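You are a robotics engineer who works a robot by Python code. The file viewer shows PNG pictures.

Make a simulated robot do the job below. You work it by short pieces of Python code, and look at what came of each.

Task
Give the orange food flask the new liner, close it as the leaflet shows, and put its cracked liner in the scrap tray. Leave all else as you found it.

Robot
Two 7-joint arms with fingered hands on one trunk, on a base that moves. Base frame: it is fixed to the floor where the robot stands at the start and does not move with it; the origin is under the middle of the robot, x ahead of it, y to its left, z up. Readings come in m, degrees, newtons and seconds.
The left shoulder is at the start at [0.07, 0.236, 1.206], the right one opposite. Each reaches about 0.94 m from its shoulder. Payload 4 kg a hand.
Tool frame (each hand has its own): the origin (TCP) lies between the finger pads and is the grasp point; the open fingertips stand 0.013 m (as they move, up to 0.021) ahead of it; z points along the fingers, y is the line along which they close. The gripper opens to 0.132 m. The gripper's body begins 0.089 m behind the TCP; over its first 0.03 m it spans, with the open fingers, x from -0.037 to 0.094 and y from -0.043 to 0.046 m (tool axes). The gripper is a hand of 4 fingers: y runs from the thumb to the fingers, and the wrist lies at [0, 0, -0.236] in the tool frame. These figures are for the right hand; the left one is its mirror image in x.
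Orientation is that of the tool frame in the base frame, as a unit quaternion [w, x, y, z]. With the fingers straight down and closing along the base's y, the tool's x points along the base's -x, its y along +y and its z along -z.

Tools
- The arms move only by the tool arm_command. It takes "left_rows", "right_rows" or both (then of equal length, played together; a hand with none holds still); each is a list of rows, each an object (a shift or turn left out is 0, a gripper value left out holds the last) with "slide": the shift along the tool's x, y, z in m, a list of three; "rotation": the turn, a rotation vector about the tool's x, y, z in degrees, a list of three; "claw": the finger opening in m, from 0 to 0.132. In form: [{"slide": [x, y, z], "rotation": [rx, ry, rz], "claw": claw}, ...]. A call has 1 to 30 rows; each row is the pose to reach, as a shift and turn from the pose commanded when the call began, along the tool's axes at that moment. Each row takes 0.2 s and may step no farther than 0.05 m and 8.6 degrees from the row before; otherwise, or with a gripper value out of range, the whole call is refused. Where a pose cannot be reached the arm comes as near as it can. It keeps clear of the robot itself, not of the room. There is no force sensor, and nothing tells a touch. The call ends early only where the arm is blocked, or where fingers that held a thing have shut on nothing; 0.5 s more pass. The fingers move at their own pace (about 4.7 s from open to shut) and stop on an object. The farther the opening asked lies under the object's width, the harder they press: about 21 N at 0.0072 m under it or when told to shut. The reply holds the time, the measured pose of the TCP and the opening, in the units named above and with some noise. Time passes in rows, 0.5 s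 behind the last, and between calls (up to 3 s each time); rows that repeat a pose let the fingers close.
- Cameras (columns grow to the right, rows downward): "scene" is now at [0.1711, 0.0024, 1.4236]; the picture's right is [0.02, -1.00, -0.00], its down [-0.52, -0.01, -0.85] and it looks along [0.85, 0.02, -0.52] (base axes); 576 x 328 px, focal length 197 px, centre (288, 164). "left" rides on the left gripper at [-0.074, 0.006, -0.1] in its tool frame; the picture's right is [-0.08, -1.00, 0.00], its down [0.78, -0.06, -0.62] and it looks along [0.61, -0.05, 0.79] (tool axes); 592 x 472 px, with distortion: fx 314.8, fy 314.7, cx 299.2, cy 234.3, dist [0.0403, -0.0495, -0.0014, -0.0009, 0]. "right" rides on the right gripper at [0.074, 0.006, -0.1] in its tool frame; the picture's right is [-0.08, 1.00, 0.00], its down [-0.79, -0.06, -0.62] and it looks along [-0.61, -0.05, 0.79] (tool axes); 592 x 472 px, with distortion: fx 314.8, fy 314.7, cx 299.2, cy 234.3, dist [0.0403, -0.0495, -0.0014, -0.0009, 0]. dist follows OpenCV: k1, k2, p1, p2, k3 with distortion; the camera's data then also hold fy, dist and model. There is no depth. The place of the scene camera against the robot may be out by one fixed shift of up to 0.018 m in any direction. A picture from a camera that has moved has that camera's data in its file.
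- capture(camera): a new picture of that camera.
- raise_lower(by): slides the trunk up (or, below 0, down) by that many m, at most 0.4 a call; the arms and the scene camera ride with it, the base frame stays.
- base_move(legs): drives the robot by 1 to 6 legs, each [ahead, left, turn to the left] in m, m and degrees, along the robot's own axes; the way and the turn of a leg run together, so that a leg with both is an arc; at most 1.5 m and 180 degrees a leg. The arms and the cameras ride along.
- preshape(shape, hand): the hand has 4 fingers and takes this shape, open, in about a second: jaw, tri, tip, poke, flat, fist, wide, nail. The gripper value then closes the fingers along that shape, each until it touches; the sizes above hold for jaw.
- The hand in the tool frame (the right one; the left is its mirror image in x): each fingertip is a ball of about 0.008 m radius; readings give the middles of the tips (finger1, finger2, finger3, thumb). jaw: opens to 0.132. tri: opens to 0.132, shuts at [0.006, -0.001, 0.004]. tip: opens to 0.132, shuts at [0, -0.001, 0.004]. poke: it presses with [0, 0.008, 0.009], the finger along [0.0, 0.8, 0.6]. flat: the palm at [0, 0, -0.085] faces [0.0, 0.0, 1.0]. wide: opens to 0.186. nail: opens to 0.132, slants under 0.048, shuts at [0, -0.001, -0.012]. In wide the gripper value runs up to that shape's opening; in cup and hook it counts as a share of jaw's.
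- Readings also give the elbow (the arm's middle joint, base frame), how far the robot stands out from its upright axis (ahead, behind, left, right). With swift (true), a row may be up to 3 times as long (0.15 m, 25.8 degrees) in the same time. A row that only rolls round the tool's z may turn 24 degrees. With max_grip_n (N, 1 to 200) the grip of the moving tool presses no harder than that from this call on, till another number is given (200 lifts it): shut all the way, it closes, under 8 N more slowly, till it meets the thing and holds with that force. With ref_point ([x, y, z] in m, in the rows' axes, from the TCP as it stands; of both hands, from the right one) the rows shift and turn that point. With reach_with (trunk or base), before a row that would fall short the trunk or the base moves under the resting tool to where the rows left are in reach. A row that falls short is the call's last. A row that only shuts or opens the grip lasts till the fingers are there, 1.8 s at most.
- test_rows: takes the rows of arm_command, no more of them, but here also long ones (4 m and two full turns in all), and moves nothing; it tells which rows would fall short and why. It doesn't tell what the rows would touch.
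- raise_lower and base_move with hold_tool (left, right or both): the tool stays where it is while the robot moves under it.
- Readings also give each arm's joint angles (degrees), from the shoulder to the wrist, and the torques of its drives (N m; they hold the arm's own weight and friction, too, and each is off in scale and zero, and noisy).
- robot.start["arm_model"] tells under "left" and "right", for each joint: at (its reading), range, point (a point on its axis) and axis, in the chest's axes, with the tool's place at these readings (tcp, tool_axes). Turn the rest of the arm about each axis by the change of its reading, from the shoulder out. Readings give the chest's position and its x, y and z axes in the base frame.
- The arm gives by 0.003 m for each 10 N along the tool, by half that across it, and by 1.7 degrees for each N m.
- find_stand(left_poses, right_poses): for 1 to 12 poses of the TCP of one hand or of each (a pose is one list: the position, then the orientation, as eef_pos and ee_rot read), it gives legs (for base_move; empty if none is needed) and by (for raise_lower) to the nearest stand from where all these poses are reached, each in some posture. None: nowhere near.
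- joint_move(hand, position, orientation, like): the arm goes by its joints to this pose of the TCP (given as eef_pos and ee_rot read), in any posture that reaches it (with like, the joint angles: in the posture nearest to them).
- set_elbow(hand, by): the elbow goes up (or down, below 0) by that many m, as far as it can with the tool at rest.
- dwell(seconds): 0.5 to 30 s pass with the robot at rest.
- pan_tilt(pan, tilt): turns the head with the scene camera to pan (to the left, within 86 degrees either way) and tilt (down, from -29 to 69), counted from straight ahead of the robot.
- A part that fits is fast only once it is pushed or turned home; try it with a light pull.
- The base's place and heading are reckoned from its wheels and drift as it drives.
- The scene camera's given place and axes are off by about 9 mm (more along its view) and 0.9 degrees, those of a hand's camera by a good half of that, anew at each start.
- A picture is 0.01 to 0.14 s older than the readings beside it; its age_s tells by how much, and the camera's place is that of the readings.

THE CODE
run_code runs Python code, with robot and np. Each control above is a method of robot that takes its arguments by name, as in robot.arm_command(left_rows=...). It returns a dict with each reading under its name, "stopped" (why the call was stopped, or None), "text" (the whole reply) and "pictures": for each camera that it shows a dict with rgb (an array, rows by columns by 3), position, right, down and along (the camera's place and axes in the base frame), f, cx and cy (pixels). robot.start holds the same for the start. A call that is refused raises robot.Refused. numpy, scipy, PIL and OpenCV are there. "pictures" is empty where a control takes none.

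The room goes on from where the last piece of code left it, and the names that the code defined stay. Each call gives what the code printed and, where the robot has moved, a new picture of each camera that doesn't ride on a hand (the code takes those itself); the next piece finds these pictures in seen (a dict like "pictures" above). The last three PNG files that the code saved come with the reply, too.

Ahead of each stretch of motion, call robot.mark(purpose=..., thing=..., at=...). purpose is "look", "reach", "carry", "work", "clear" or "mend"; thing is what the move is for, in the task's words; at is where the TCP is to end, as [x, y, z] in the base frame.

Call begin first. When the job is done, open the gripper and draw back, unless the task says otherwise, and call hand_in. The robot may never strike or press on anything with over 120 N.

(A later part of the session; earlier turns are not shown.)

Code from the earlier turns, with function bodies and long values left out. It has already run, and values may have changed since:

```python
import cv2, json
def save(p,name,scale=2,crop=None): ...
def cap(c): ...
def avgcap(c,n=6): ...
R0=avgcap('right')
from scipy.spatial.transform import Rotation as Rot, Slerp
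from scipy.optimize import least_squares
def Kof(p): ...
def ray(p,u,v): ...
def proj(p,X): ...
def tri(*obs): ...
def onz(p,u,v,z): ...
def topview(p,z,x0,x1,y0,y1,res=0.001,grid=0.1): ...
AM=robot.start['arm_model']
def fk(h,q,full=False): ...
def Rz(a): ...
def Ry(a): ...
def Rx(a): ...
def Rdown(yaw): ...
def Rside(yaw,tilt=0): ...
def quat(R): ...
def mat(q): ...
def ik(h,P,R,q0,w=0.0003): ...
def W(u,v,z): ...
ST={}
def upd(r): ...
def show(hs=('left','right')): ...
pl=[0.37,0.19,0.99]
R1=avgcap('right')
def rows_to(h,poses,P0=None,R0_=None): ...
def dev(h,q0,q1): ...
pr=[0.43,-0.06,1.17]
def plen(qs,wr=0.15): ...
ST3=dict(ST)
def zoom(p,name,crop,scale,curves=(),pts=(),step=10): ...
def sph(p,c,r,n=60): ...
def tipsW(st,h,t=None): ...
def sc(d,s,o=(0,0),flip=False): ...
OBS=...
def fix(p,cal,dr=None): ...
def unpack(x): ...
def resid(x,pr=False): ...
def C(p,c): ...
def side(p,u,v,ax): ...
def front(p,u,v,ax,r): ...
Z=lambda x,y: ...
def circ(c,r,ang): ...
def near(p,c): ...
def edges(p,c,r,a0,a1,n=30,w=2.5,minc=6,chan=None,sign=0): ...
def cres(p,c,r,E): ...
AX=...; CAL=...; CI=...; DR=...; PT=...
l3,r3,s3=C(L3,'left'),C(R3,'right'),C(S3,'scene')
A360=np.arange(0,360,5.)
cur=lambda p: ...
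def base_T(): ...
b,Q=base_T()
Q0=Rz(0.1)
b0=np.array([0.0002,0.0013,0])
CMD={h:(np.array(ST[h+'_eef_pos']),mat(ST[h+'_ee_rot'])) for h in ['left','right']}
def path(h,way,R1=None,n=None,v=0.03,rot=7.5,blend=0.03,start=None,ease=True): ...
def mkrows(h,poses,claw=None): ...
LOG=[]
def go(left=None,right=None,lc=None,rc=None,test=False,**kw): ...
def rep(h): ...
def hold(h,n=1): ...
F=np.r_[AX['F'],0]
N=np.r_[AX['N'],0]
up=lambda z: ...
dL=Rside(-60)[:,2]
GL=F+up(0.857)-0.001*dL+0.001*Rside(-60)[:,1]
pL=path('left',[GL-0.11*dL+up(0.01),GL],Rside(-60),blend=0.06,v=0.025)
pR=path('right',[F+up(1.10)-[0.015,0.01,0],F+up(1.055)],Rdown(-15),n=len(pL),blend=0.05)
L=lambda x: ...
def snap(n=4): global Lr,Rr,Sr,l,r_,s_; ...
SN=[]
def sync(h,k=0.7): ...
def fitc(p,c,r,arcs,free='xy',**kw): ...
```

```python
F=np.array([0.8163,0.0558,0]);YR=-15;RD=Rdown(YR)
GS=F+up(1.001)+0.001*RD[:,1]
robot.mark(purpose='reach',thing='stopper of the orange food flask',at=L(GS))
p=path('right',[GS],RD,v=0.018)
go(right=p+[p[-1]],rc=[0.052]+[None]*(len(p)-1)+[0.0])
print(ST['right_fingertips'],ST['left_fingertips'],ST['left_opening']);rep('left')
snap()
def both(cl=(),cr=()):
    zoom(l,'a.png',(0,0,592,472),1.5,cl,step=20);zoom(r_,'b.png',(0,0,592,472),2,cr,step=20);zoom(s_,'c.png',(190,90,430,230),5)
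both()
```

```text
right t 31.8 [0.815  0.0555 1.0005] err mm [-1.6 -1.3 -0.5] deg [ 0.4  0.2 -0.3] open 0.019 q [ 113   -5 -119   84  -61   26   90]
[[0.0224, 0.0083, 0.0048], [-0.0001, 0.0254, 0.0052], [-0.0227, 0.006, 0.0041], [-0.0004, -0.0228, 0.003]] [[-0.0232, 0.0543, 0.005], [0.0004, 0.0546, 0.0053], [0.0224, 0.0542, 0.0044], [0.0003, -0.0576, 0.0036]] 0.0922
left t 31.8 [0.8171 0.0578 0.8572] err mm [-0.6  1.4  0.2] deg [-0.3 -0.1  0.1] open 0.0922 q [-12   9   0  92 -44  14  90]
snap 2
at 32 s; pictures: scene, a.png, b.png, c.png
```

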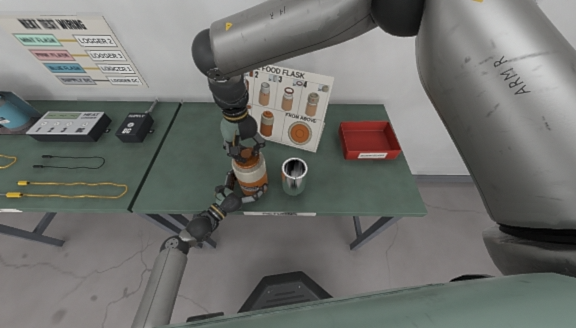

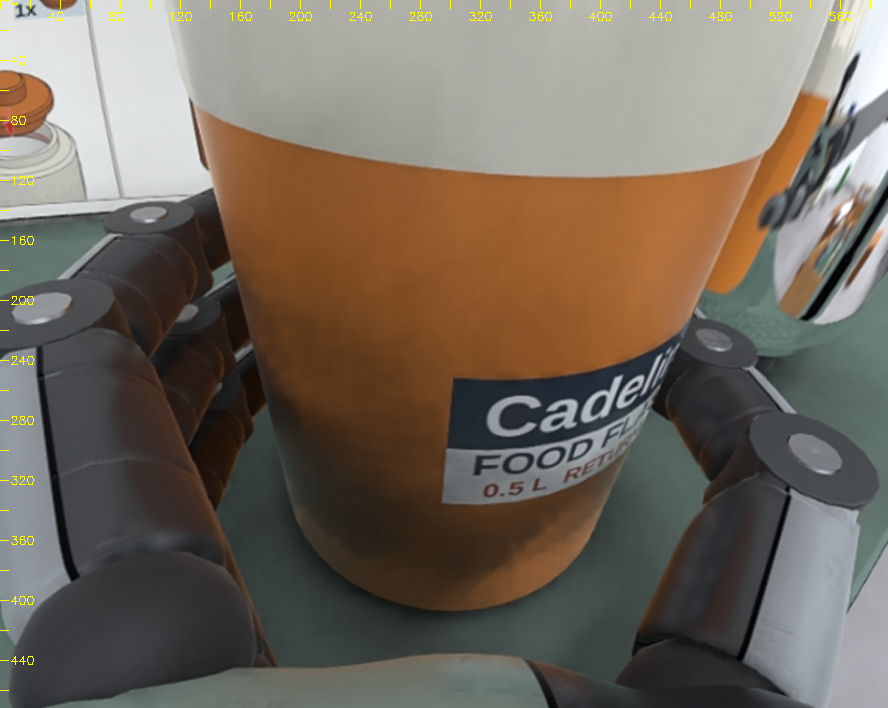

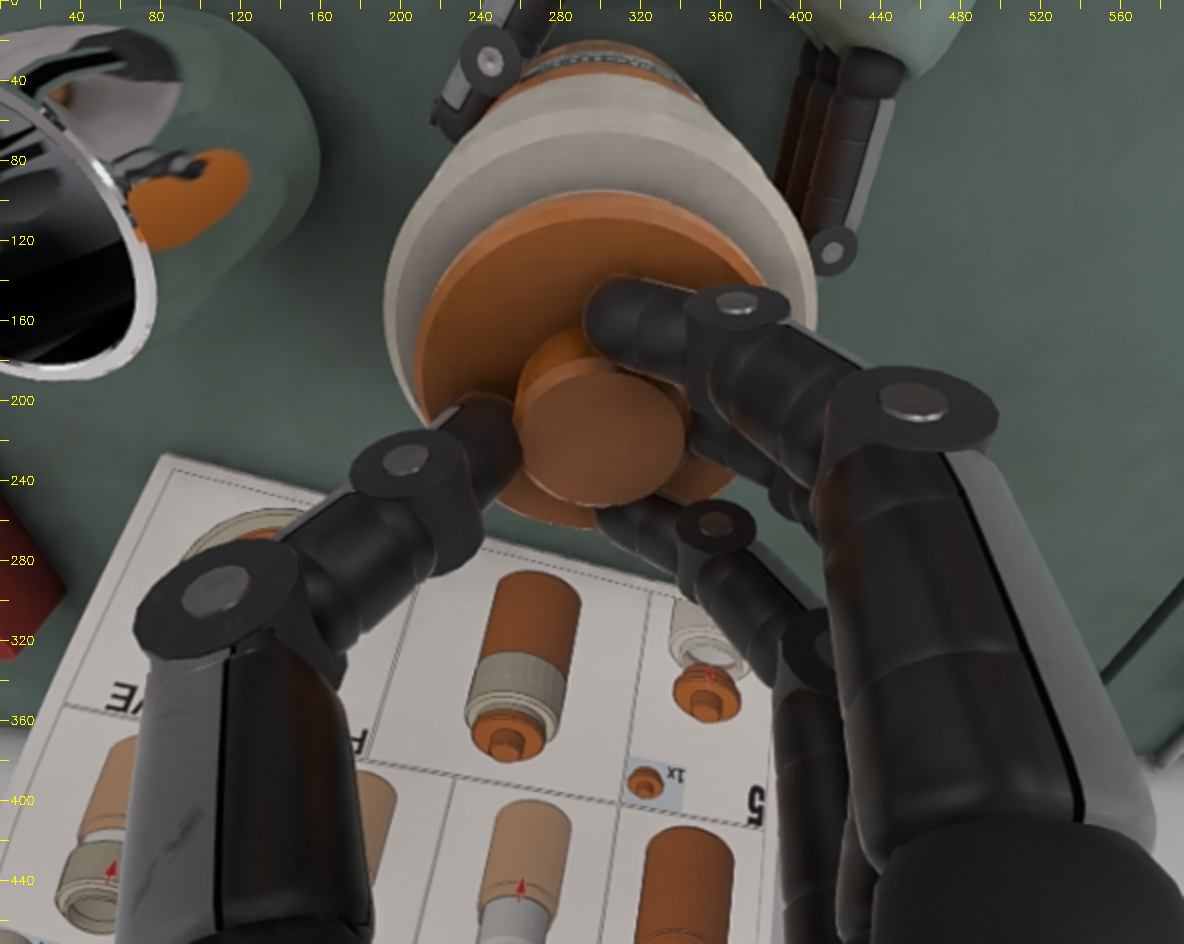

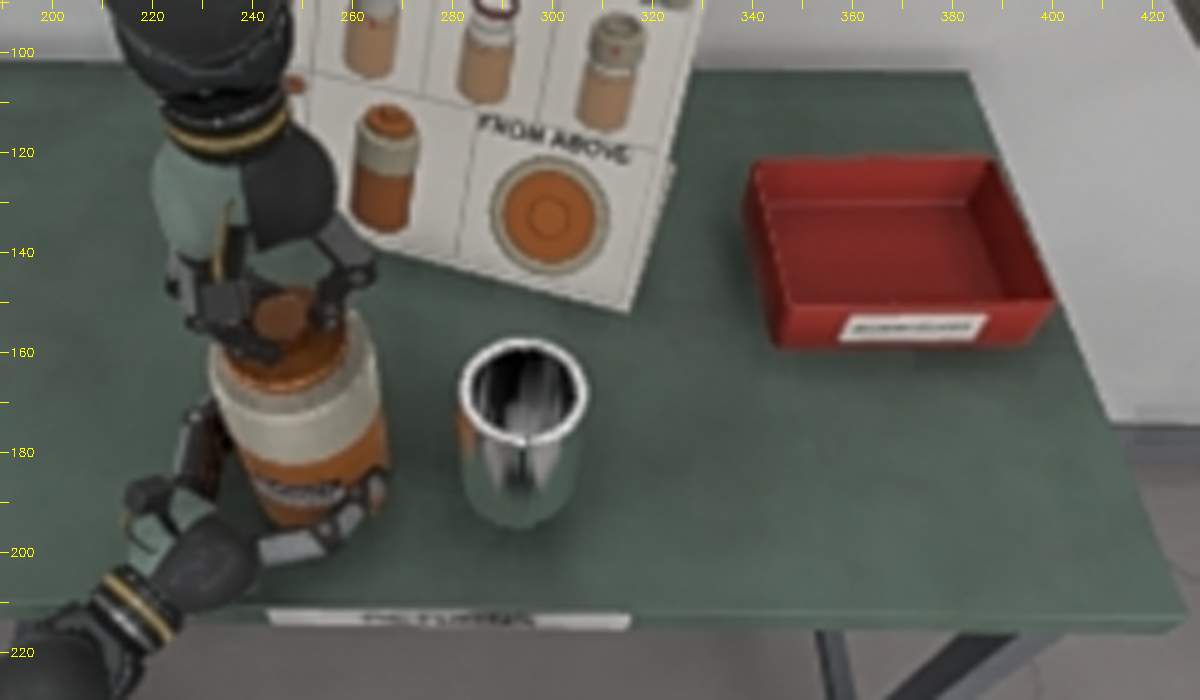

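```python
T0=np.array(ST['right_joint torques']);print(T0)
robot.mark(purpose='work',thing='stopper of the orange food flask',at=L(GS+up(.015)))
go(right=path('right',[GS+up(.015)],n=5,ease=False))
print(ST['right_fingertips'],ST['left_fingertips'],np.array(ST['right_joint torques'])-T0);rep('left')
snap();both()
```

```text
[15.54  3.39  7.18 -3.26  0.41 -0.05 -0.14]
right t 33.2 [0.8149 0.0563 1.0154] err mm [-1.7 -0.5 -0.6] deg [ 0.4  0.1 -0.1] open 0.0179 q [ 114   -5 -118   84  -62   28   90]
[[0.0224, 0.0083, 0.0048], [-0.0001, 0.0254, 0.0052], [-0.0225, 0.0036, 0.0052], [-0.0005, -0.022, 0.0022]] [[-0.0232, 0.0543, 0.005], [0.0004, 0.0546, 0.0053], [0.0224, 0.0542, 0.0044], [0.0003, -0.0576, 0.0036]] [-0.26  0.32 -0.73  0.14 -0.3   0.03  0.01]
left t 33.2 [0.8169 0.0575 0.8571] err mm [-0.8  1.1  0.1] deg [-0.2 -0.3 -0.1] open 0.0921 q [-12   9   0  92 -44  14  89]
snap 3
at 33 s; pictures: scene, a.png, b.png, c.png
```

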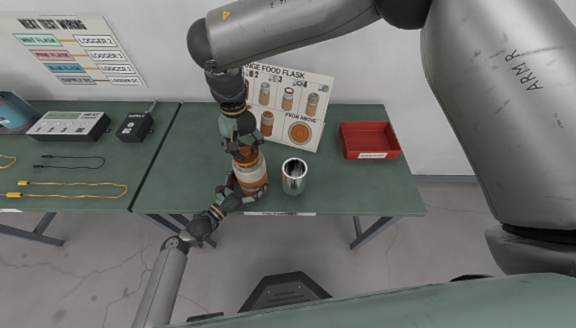

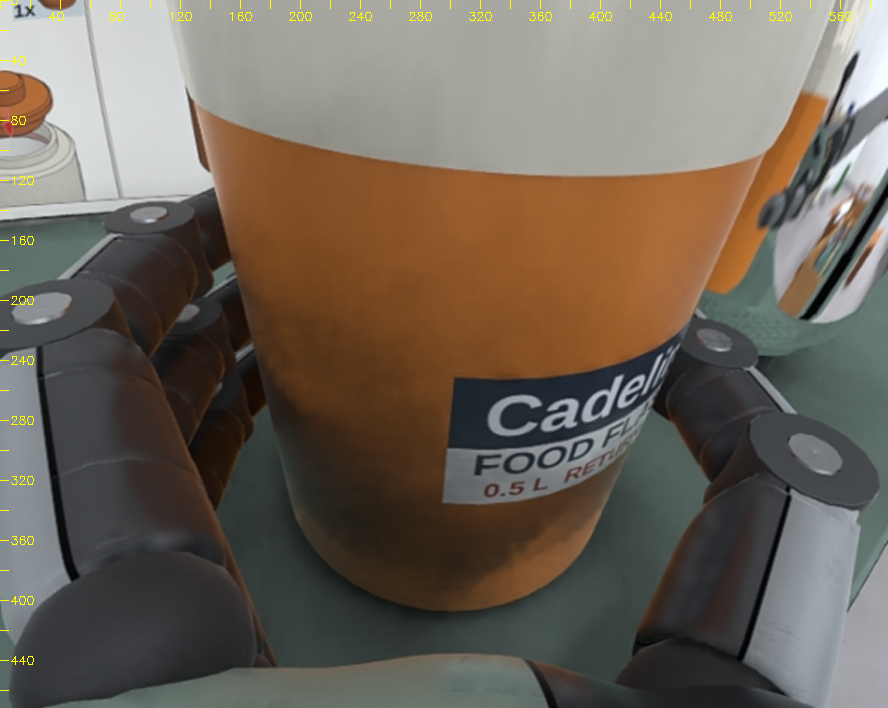

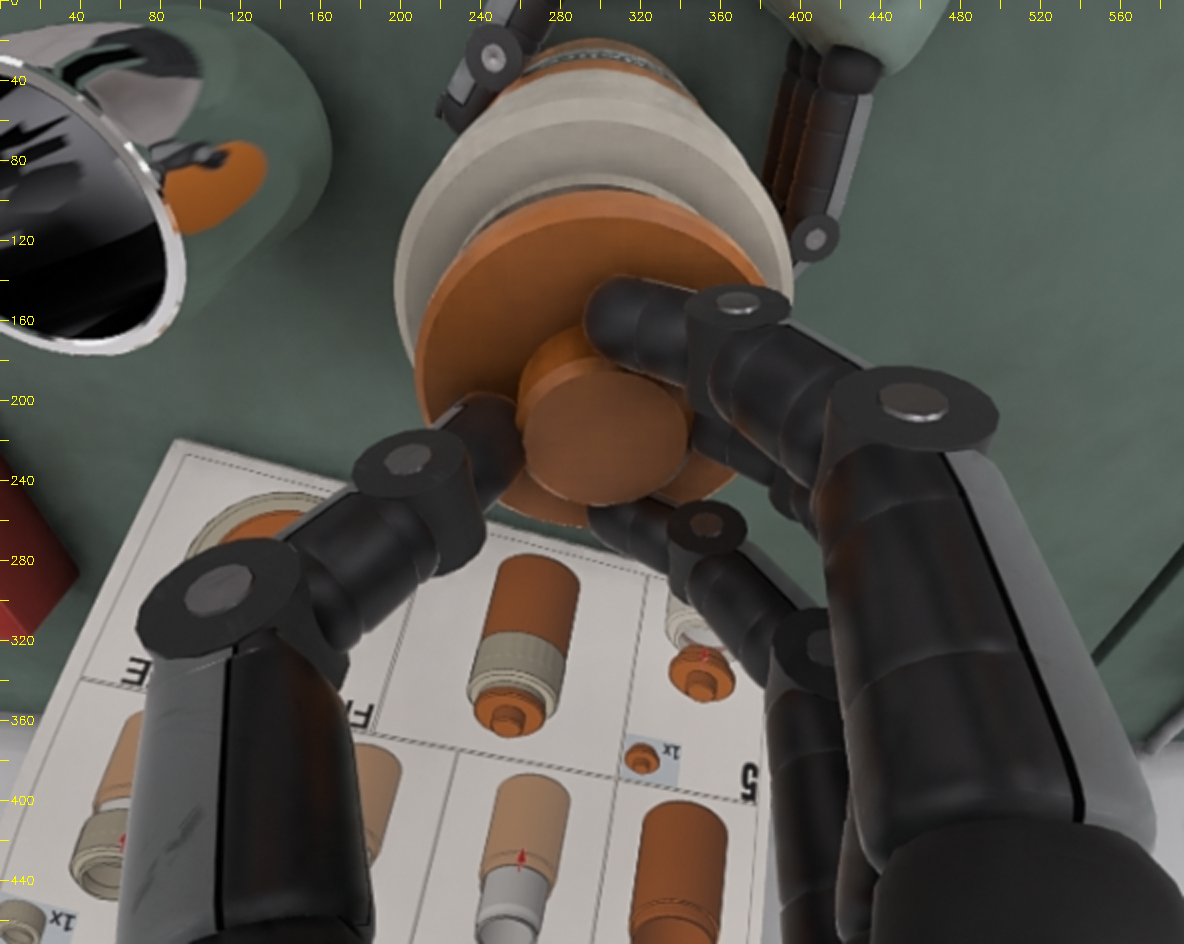

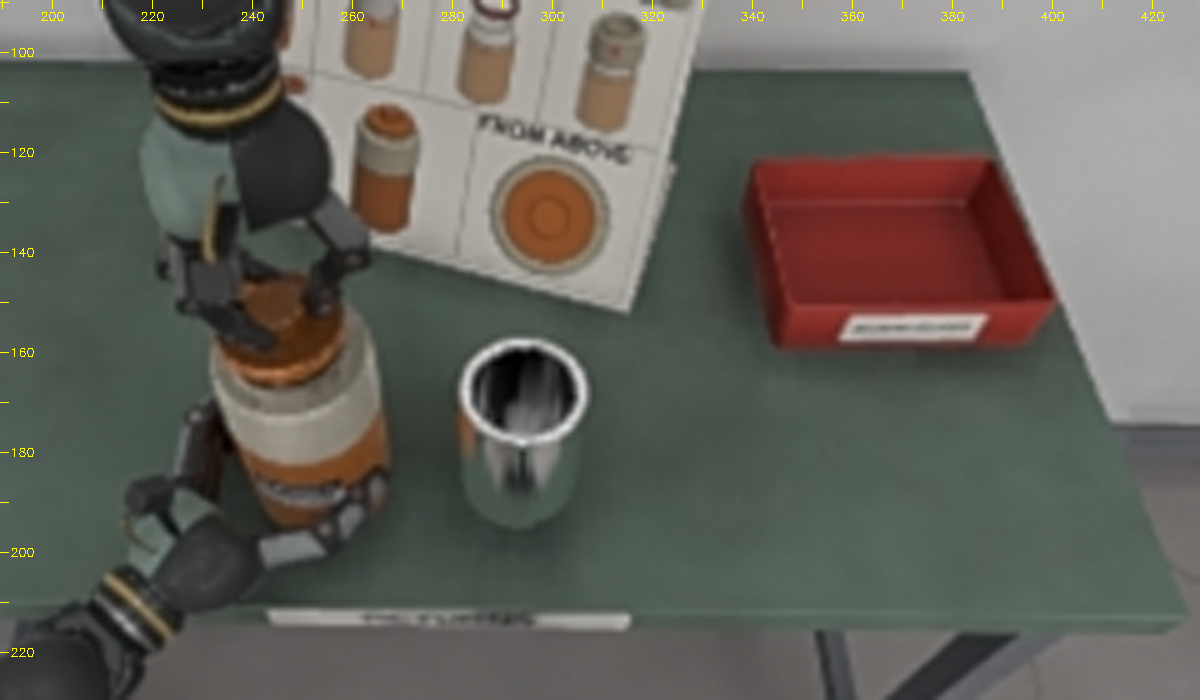

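```python
A_,B_,C_,D_=[PT[k] for k in 'ABCD']
ex=((A_-B_)+(D_-C_))/2;Wd=np.linalg.norm(ex);ex/=Wd;ey=((B_-C_)+(A_-D_))/2;ey-=ex*(ey@ex);Hd=np.linalg.norm(ey);ey/=Hd;O_=(A_+B_+C_+D_)/4-ex*Wd/2-ey*Hd/2
print(Wd,Hd)
def leaf(p,x0,x1,y0,y1,res=0.0002):
    X,Y=np.meshgrid(np.arange(x0,x1,res),np.arange(y0,y1,res))
    uv=proj(p,O_+X.reshape(-1,1)*ex+Y.reshape(-1,1)*ey).reshape(X.shape+(2,)).astype(np.float32)
    return cv2.remap(p['rgb'],uv[...,0],uv[...,1],cv2.INTER_CUBIC)
save(np.hstack([leaf(C(SN[2]['L'],'left'),0,.11,.18,.31),leaf(C(SN[2]['R'],'right'),0,.25,.18,.31)]),'a.png',1)
save(leaf(l3,0,Wd,.03,.18,0.00025),'b.png',1)
save(leaf(C(SN[0]['R'],'right'),0,Wd,.03,.18,0.00025),'c.png',1)
```

```text
0.4248904344177505 0.2999587828475607
at 33 s; pictures: a.png, b.png, c.png
```

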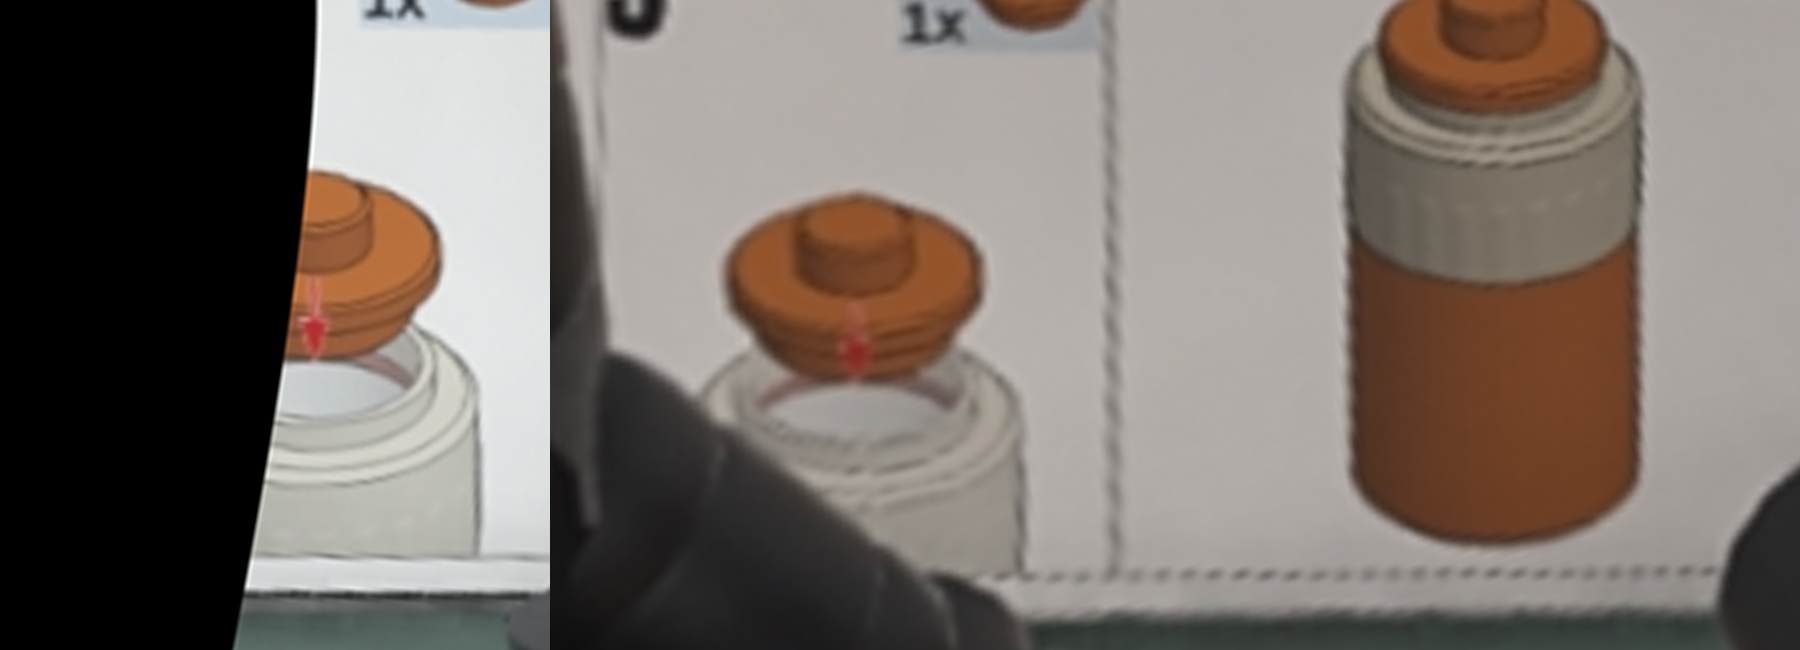

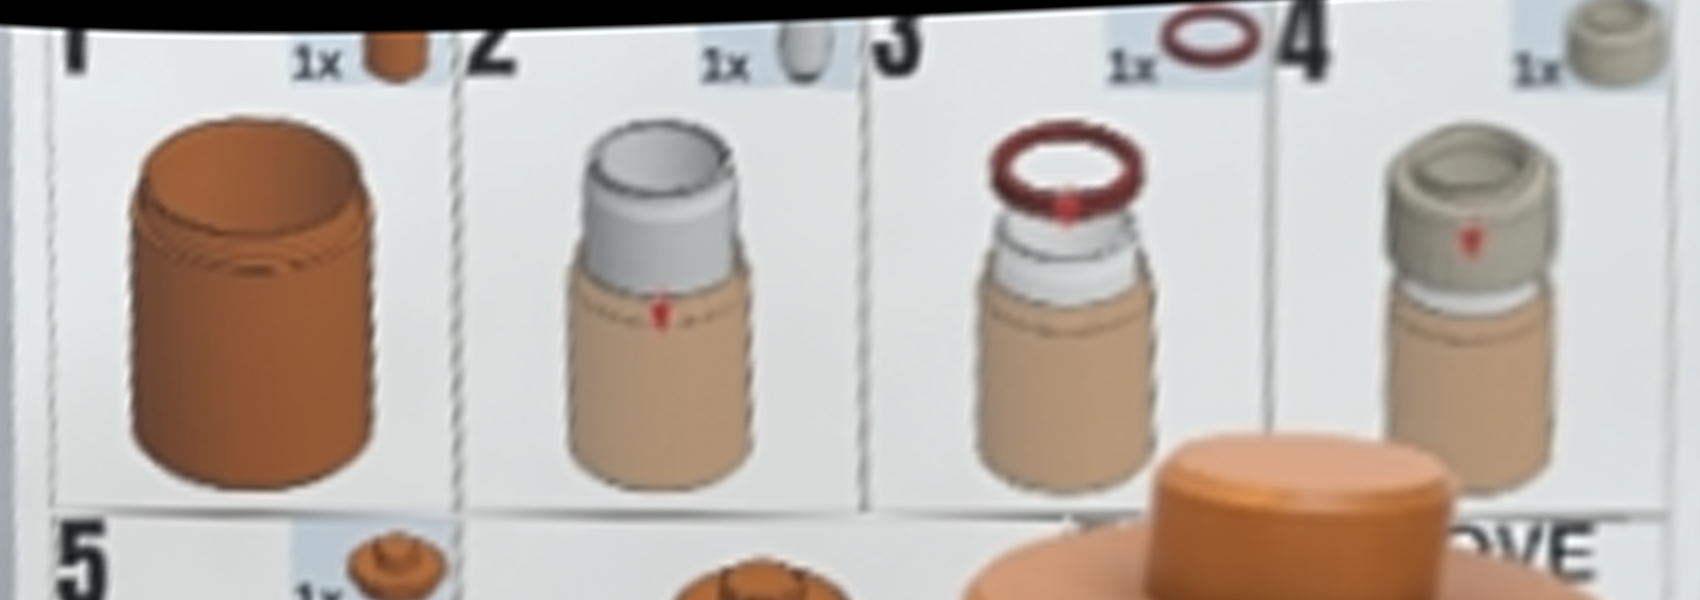

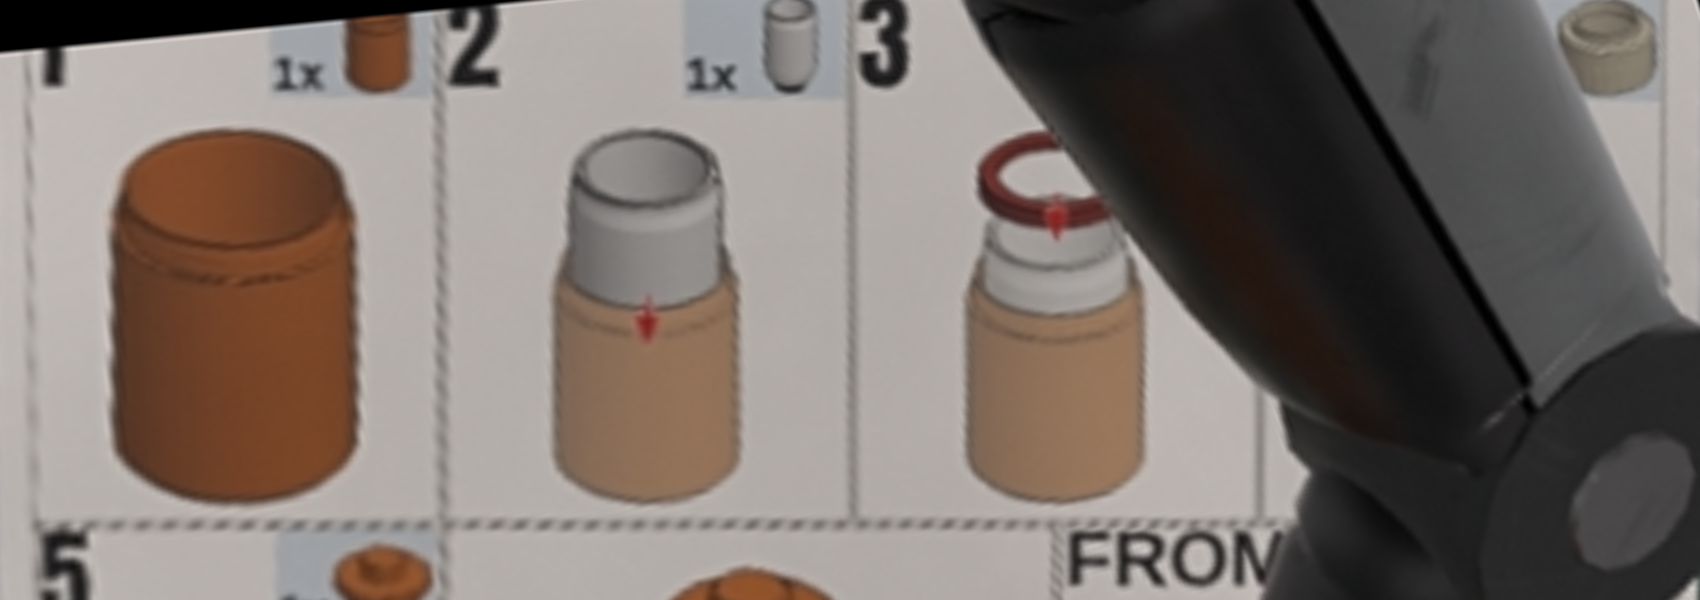

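```python
PS=np.array([0.670,-0.220,0.8445])
p=path('right',[GS+up(.055),[PS[0],PS[1],1.04],PS+up(.008)],blend=0.035,v=0.038)
p+=[(PS+up(.004),RD),(PS,RD)];print(len(p))
go(right=p,test=True)
robot.mark(purpose='carry',thing='stopper of the orange food flask',at=L(PS))
go(right=p);print(ST['right_fingertips'],ST['right_joint torques'],ST['chest position']);rep('left')
snap();both()
```

```text
20
every row is in reach
right fingertips at the last pose, as now bent (base frame): [[0.649, -0.206, 0.839], [0.676, -0.195, 0.839], [0.692, -0.222, 0.839], [0.663, -0.241, 0.841]]
right t 38.4 [ 0.671  -0.2188  0.844 ] err mm [ 1.   1.2 -0.5] deg [ 0.   0.1 -0.3] open 0.0186 q [  94   43 -123  112  -61   -8   66]
[[0.0224, 0.0083, 0.0048], [-0.0001, 0.0254, 0.0052], [-0.0227, 0.0047, 0.004], [-0.0005, -0.022, 0.0022]] [12.68, -0.91, 7.16, 1.17, 0.05, 0.12, -0.16] [0.2996, 0.1186, 1.2966]
left t 38.4 [0.8176 0.0559 0.8581] err mm [-0.1 -0.5  1.1] deg [-0.  -0.2 -0.2] open 0.0919 q [-12   9   0  92 -44  14  89]
snap 4
at 38 s; pictures: scene, a.png, b.png, c.png
```

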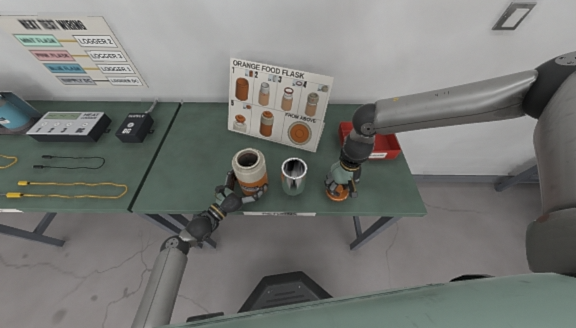

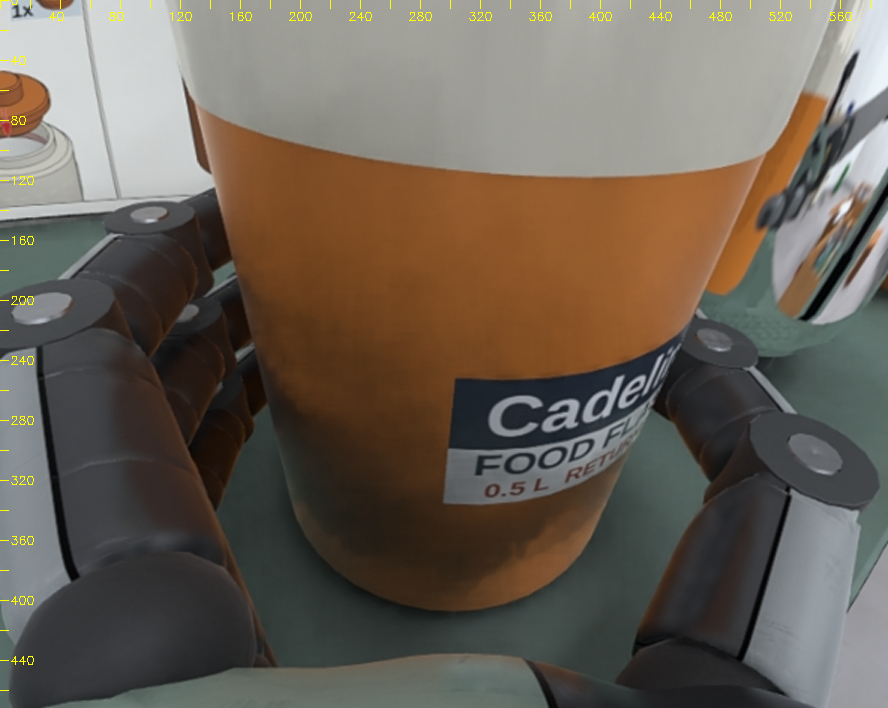

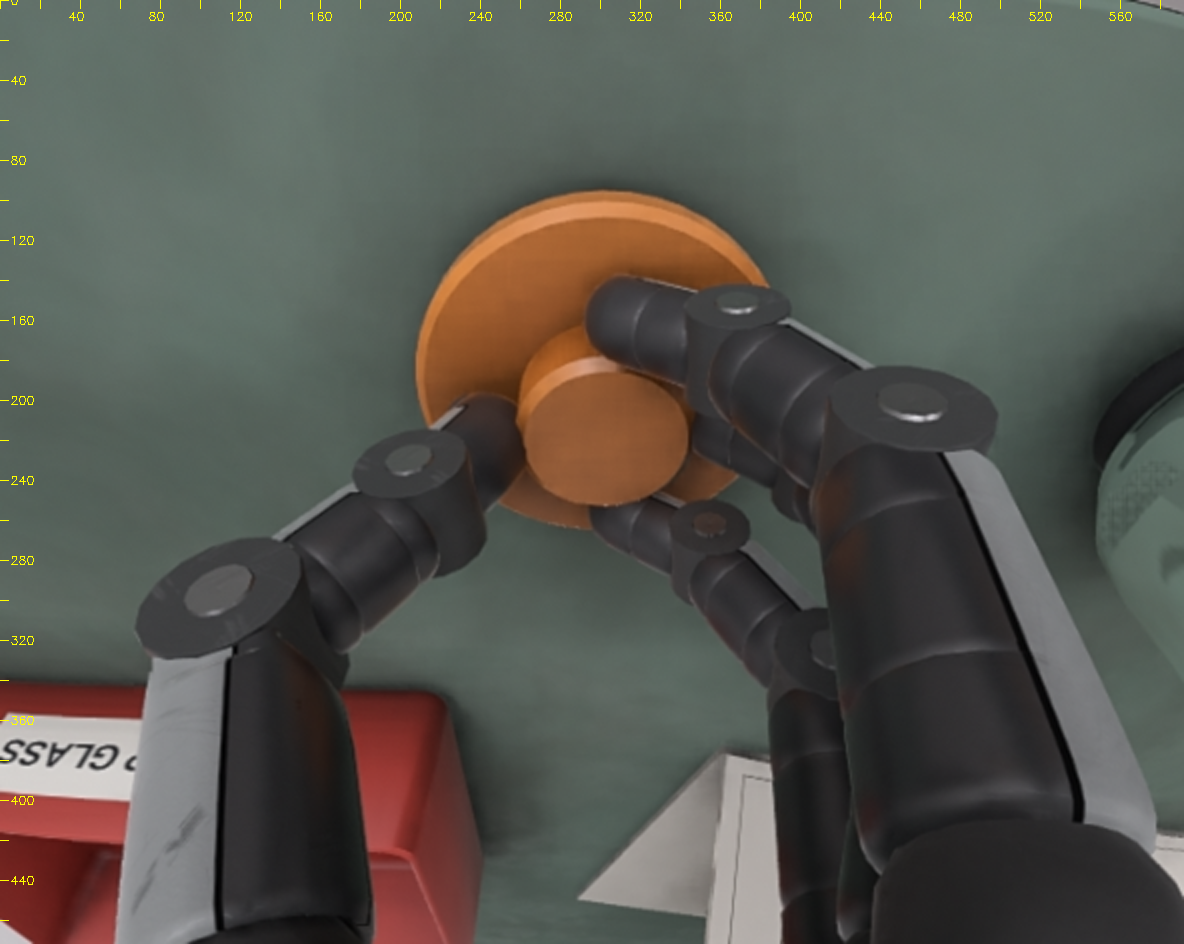

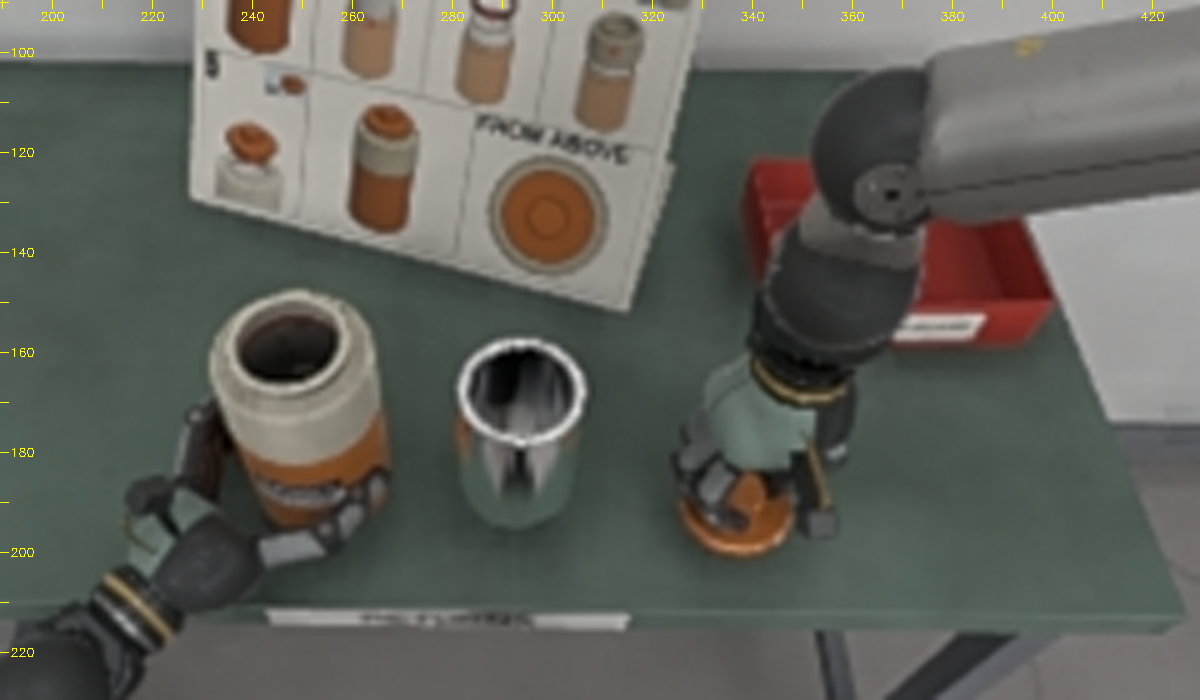

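```python
def chain(h,q):
    m=AM[h];R=np.eye(3);t=np.zeros(3);P=[];A=[];Rs=[]
    for i in range(7):
        a=np.array(m['axis'][i]);a/=np.linalg.norm(a);p=np.array(m['point'][i])
        P.append(R@p+t);A.append(R@a)
        Ri=Rot.from_rotvec(a*np.radians(q[i]-m['at'][i])).as_matrix();t=R@(p-Ri@p)+t;R=R@Ri;Rs.append(R)
    return np.array(P),np.array(A),Rs,R@np.array(m['tcp'])+t
def greg(h,q):
    P,A,Rs,T=chain(h,q);Y=np.zeros((7,18))
    for k in range(1,7):
        for i in range(k+1): Y[i,3*(k-1):3*k]=np.cross([0,0,9.81],A[i])@Rs[k]
    return Y
def prior(h):
    p=np.array(AM[h]['point']+[AM[h]['tcp']]);d=np.diff(p,axis=0)[1:]
    return d
FREE=[robot.start,ST3,LOG[0][1],LOG[1][1],LOG[3][1]]
def gfit(h,data):
    d=prior(h);M=np.zeros((18,6))
    for k in range(6): M[3*k:3*k+3,k]=d[k]
    Ys=np.array([greg(h,s[h+'_joint angles']) for s in data]);Ts=np.array([s[h+'_joint torques'] for s in data])
    sig=np.array([.35,.3,.3,.2,.12,.08,.05])
    mod=lambda x,Y:(Y@(M@x[:6]+x[6:24]))*(1+x[24:31])+x[31:38]
    f=lambda x:np.r_[((mod(x,Ys)-Ts)/sig).ravel(),(x[:6]-[6,4.5,2.5,1.6,1.2,.4])/[2,2,1,.5,.4,.2],x[6:24]/np.repeat([.03,.03,.03,.01,.005,.005],3),x[24:31]/.05,x[31:38]/sig]
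    s=least_squares(f,np.r_[[6,4.5,2.5,1.6,1.2,.4],np.zeros(32)]);return (lambda q:mod(s.x,greg(h,q))),s
def force(h='right',st=None,data=None):
    st=st or ST;g,s=gfit(h,data or FREE);q=st[h+'_joint angles'];P,A,Rs,T=chain(h,q)
    dt=np.array(st[h+'_joint torques'])-g(q);Jm=np.c_[np.cross(A,T-P),A];sig=np.array([.4,.35,.35,.25,.15,.1,.06])
    w=np.linalg.lstsq(np.r_[Jm/sig[:,None],np.diag(1/np.array([20,20,40,.4,.4,2]))],np.r_[-dt/sig,np.zeros(6)],rcond=None)[0]
    Q=Rz(ST['robot x, y, heading'][2]);print('ext force',(Q@w[:3]).round(1),'moment',(Q@w[3:]).round(2),'dt',dt.round(2))
print(gfit('right',FREE)[1].x[:6]);force()
```

```text
[5.9292 4.1395 2.2248 1.3796 1.2001 0.4003]
ext force [ 0.5 -1.3 -0.3] moment [ 0.29 -0.02 -0.05] dt [-0.35 -0.56  0.29  0.49 -0.07  0.09 -0.05]
at 38 s; pictures: none, as the robot has not moved
```

```python
FREE.append(dict(ST))
PS=PS-up(.003)
robot.mark(purpose='carry',thing='stopper of the orange food flask',at=L(PS))
go(right=[(PS,RD)]);force()
```

```text
right t 39.0 [ 0.6688 -0.2183  0.8418] err mm [-1.2  1.7  0.3] deg [ 0.   0.1 -0.3] open 0.0186 q [  94   43 -123  112  -60   -8   66]
ext force [ 0.1 -0.5  0.1] moment [ 0.11 -0.02  0.  ] dt [-0.26 -0.17  0.14  0.13 -0.03  0.02  0.  ]
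at 39 s; pictures: scene
```

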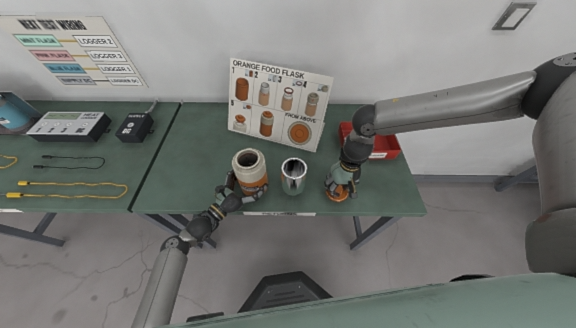

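```python
FREE.append(dict(ST));snap()
r4=C(SN[4]['R'],'right');r2=C(SN[2]['R'],'right');r0=C(SN[0]['R'],'right')
h=lambda x,y:(x/2-.25,y/2-.25)
print(tri((r4,*h(722,754)),(r2,*h(165,454)),(r0,*h(208,398)),(r3,*OBS['R3']['A']),(l3,*OBS['L3']['A'])))
print(tri((r4,*h(578,899)),(fix(R1,CAL['right'],DR),*h(517,584)),(fix(R0,CAL['right'],DR),*h(509,638))))
ft=lambda p:[proj(p,circ(N+up(z),.024,A360)) for z in (0.80,)]
zoom(r_,'a.png',(500,150,592,270),8,ft(r_))
SP=PS-0.001*RD[:,1]
zoom(l,'b.png',(532,140,592,230),10,[proj(l,circ(SP+up(dz),rr,A360)) for dz,rr in [(-.0243,.0394),(-.042,.028)]])
zoom(l3,'c.png',(330,190,410,250),10,ft(l3))
```

```text
snap 5
(array([ 0.8704, -0.2346,  0.8034]), [0.0012, 0.0018, 0.0009, 0.0005, 0.0014])
(array([ 1.0111, -0.358 ,  0.8038]), [0.0019, 0.0003, 0.0019])
at 39 s; pictures: a.png, b.png, c.png
```

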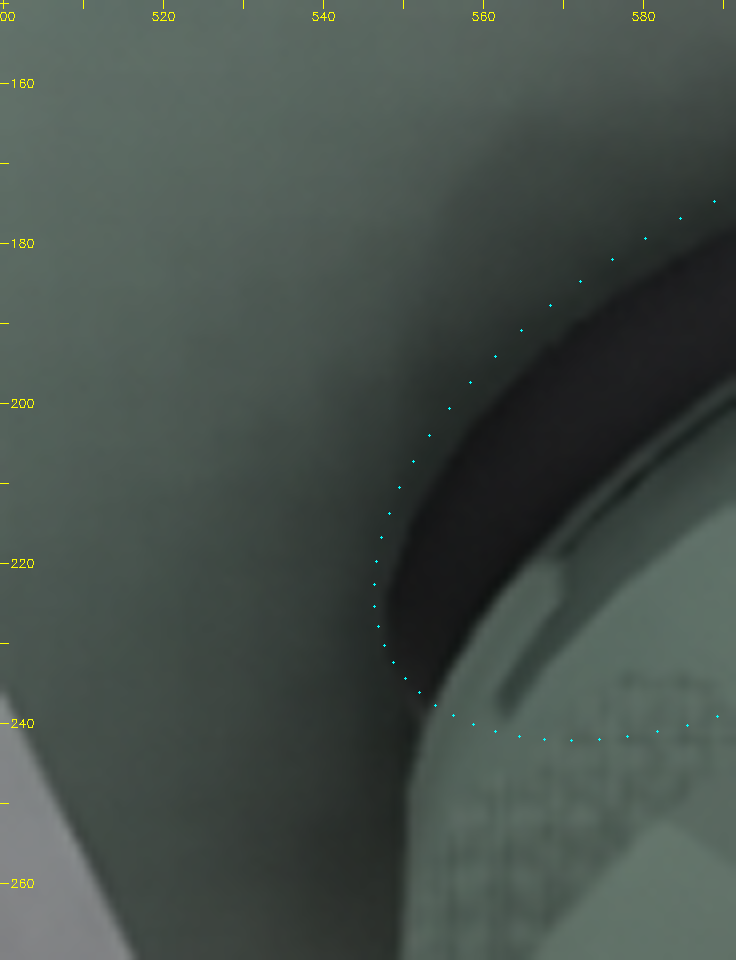

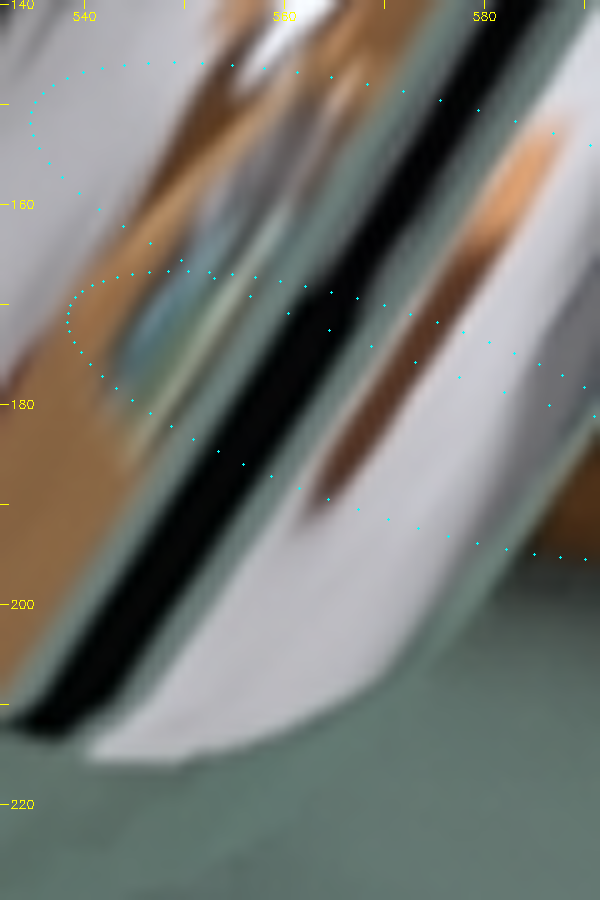

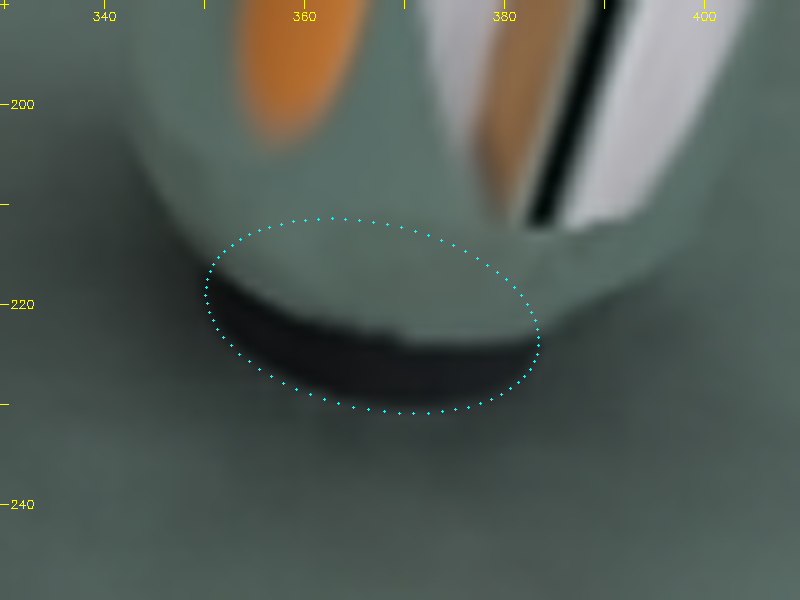

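```python
ZT=0.801
robot.mark(purpose='clear',thing='stopper of the orange food flask',at=L(PS))
go(right=hold('right'),rc=0.05)
snap(3);Rrel=r_
robot.mark(purpose='reach',thing='shoulder of the orange food flask',at=L(F+up(0.95)))
p=path('right',[[PS[0],PS[1],1.01],F+up(1.025)+0.001*RD[:,1]],blend=0.04,v=0.036);print(len(p))
go(right=p,rc=[None,0.128]);FREE.append(dict(ST))
snap()
zoom(Rrel,'a.png',(150,60,450,300),3,[proj(Rrel,circ(SP+up(-.017),.0394,A360))]);zoom(r_,'b.png',(150,0,450,280),4,cur(r_)[2:4]);zoom(s_,'c.png',(190,90,430,230),5)
```

```text
right t 40.7 [ 0.6688 -0.2183  0.842 ] err mm [-1.2  1.7  0.5] deg [ 0.   0.1 -0.3] open 0.0578 q [  94   43 -123  112  -60   -8   66]
snap 6
17
right t 45.5 [0.8168 0.0584 1.0233] err mm [ 0.2  1.6 -1.7] deg [ 0.1 -0.  -0.3] open 0.1287 q [ 112   -4 -113   82  -68   25   87]
snap 7
at 46 s; pictures: scene, a.png, b.png, c.png
```

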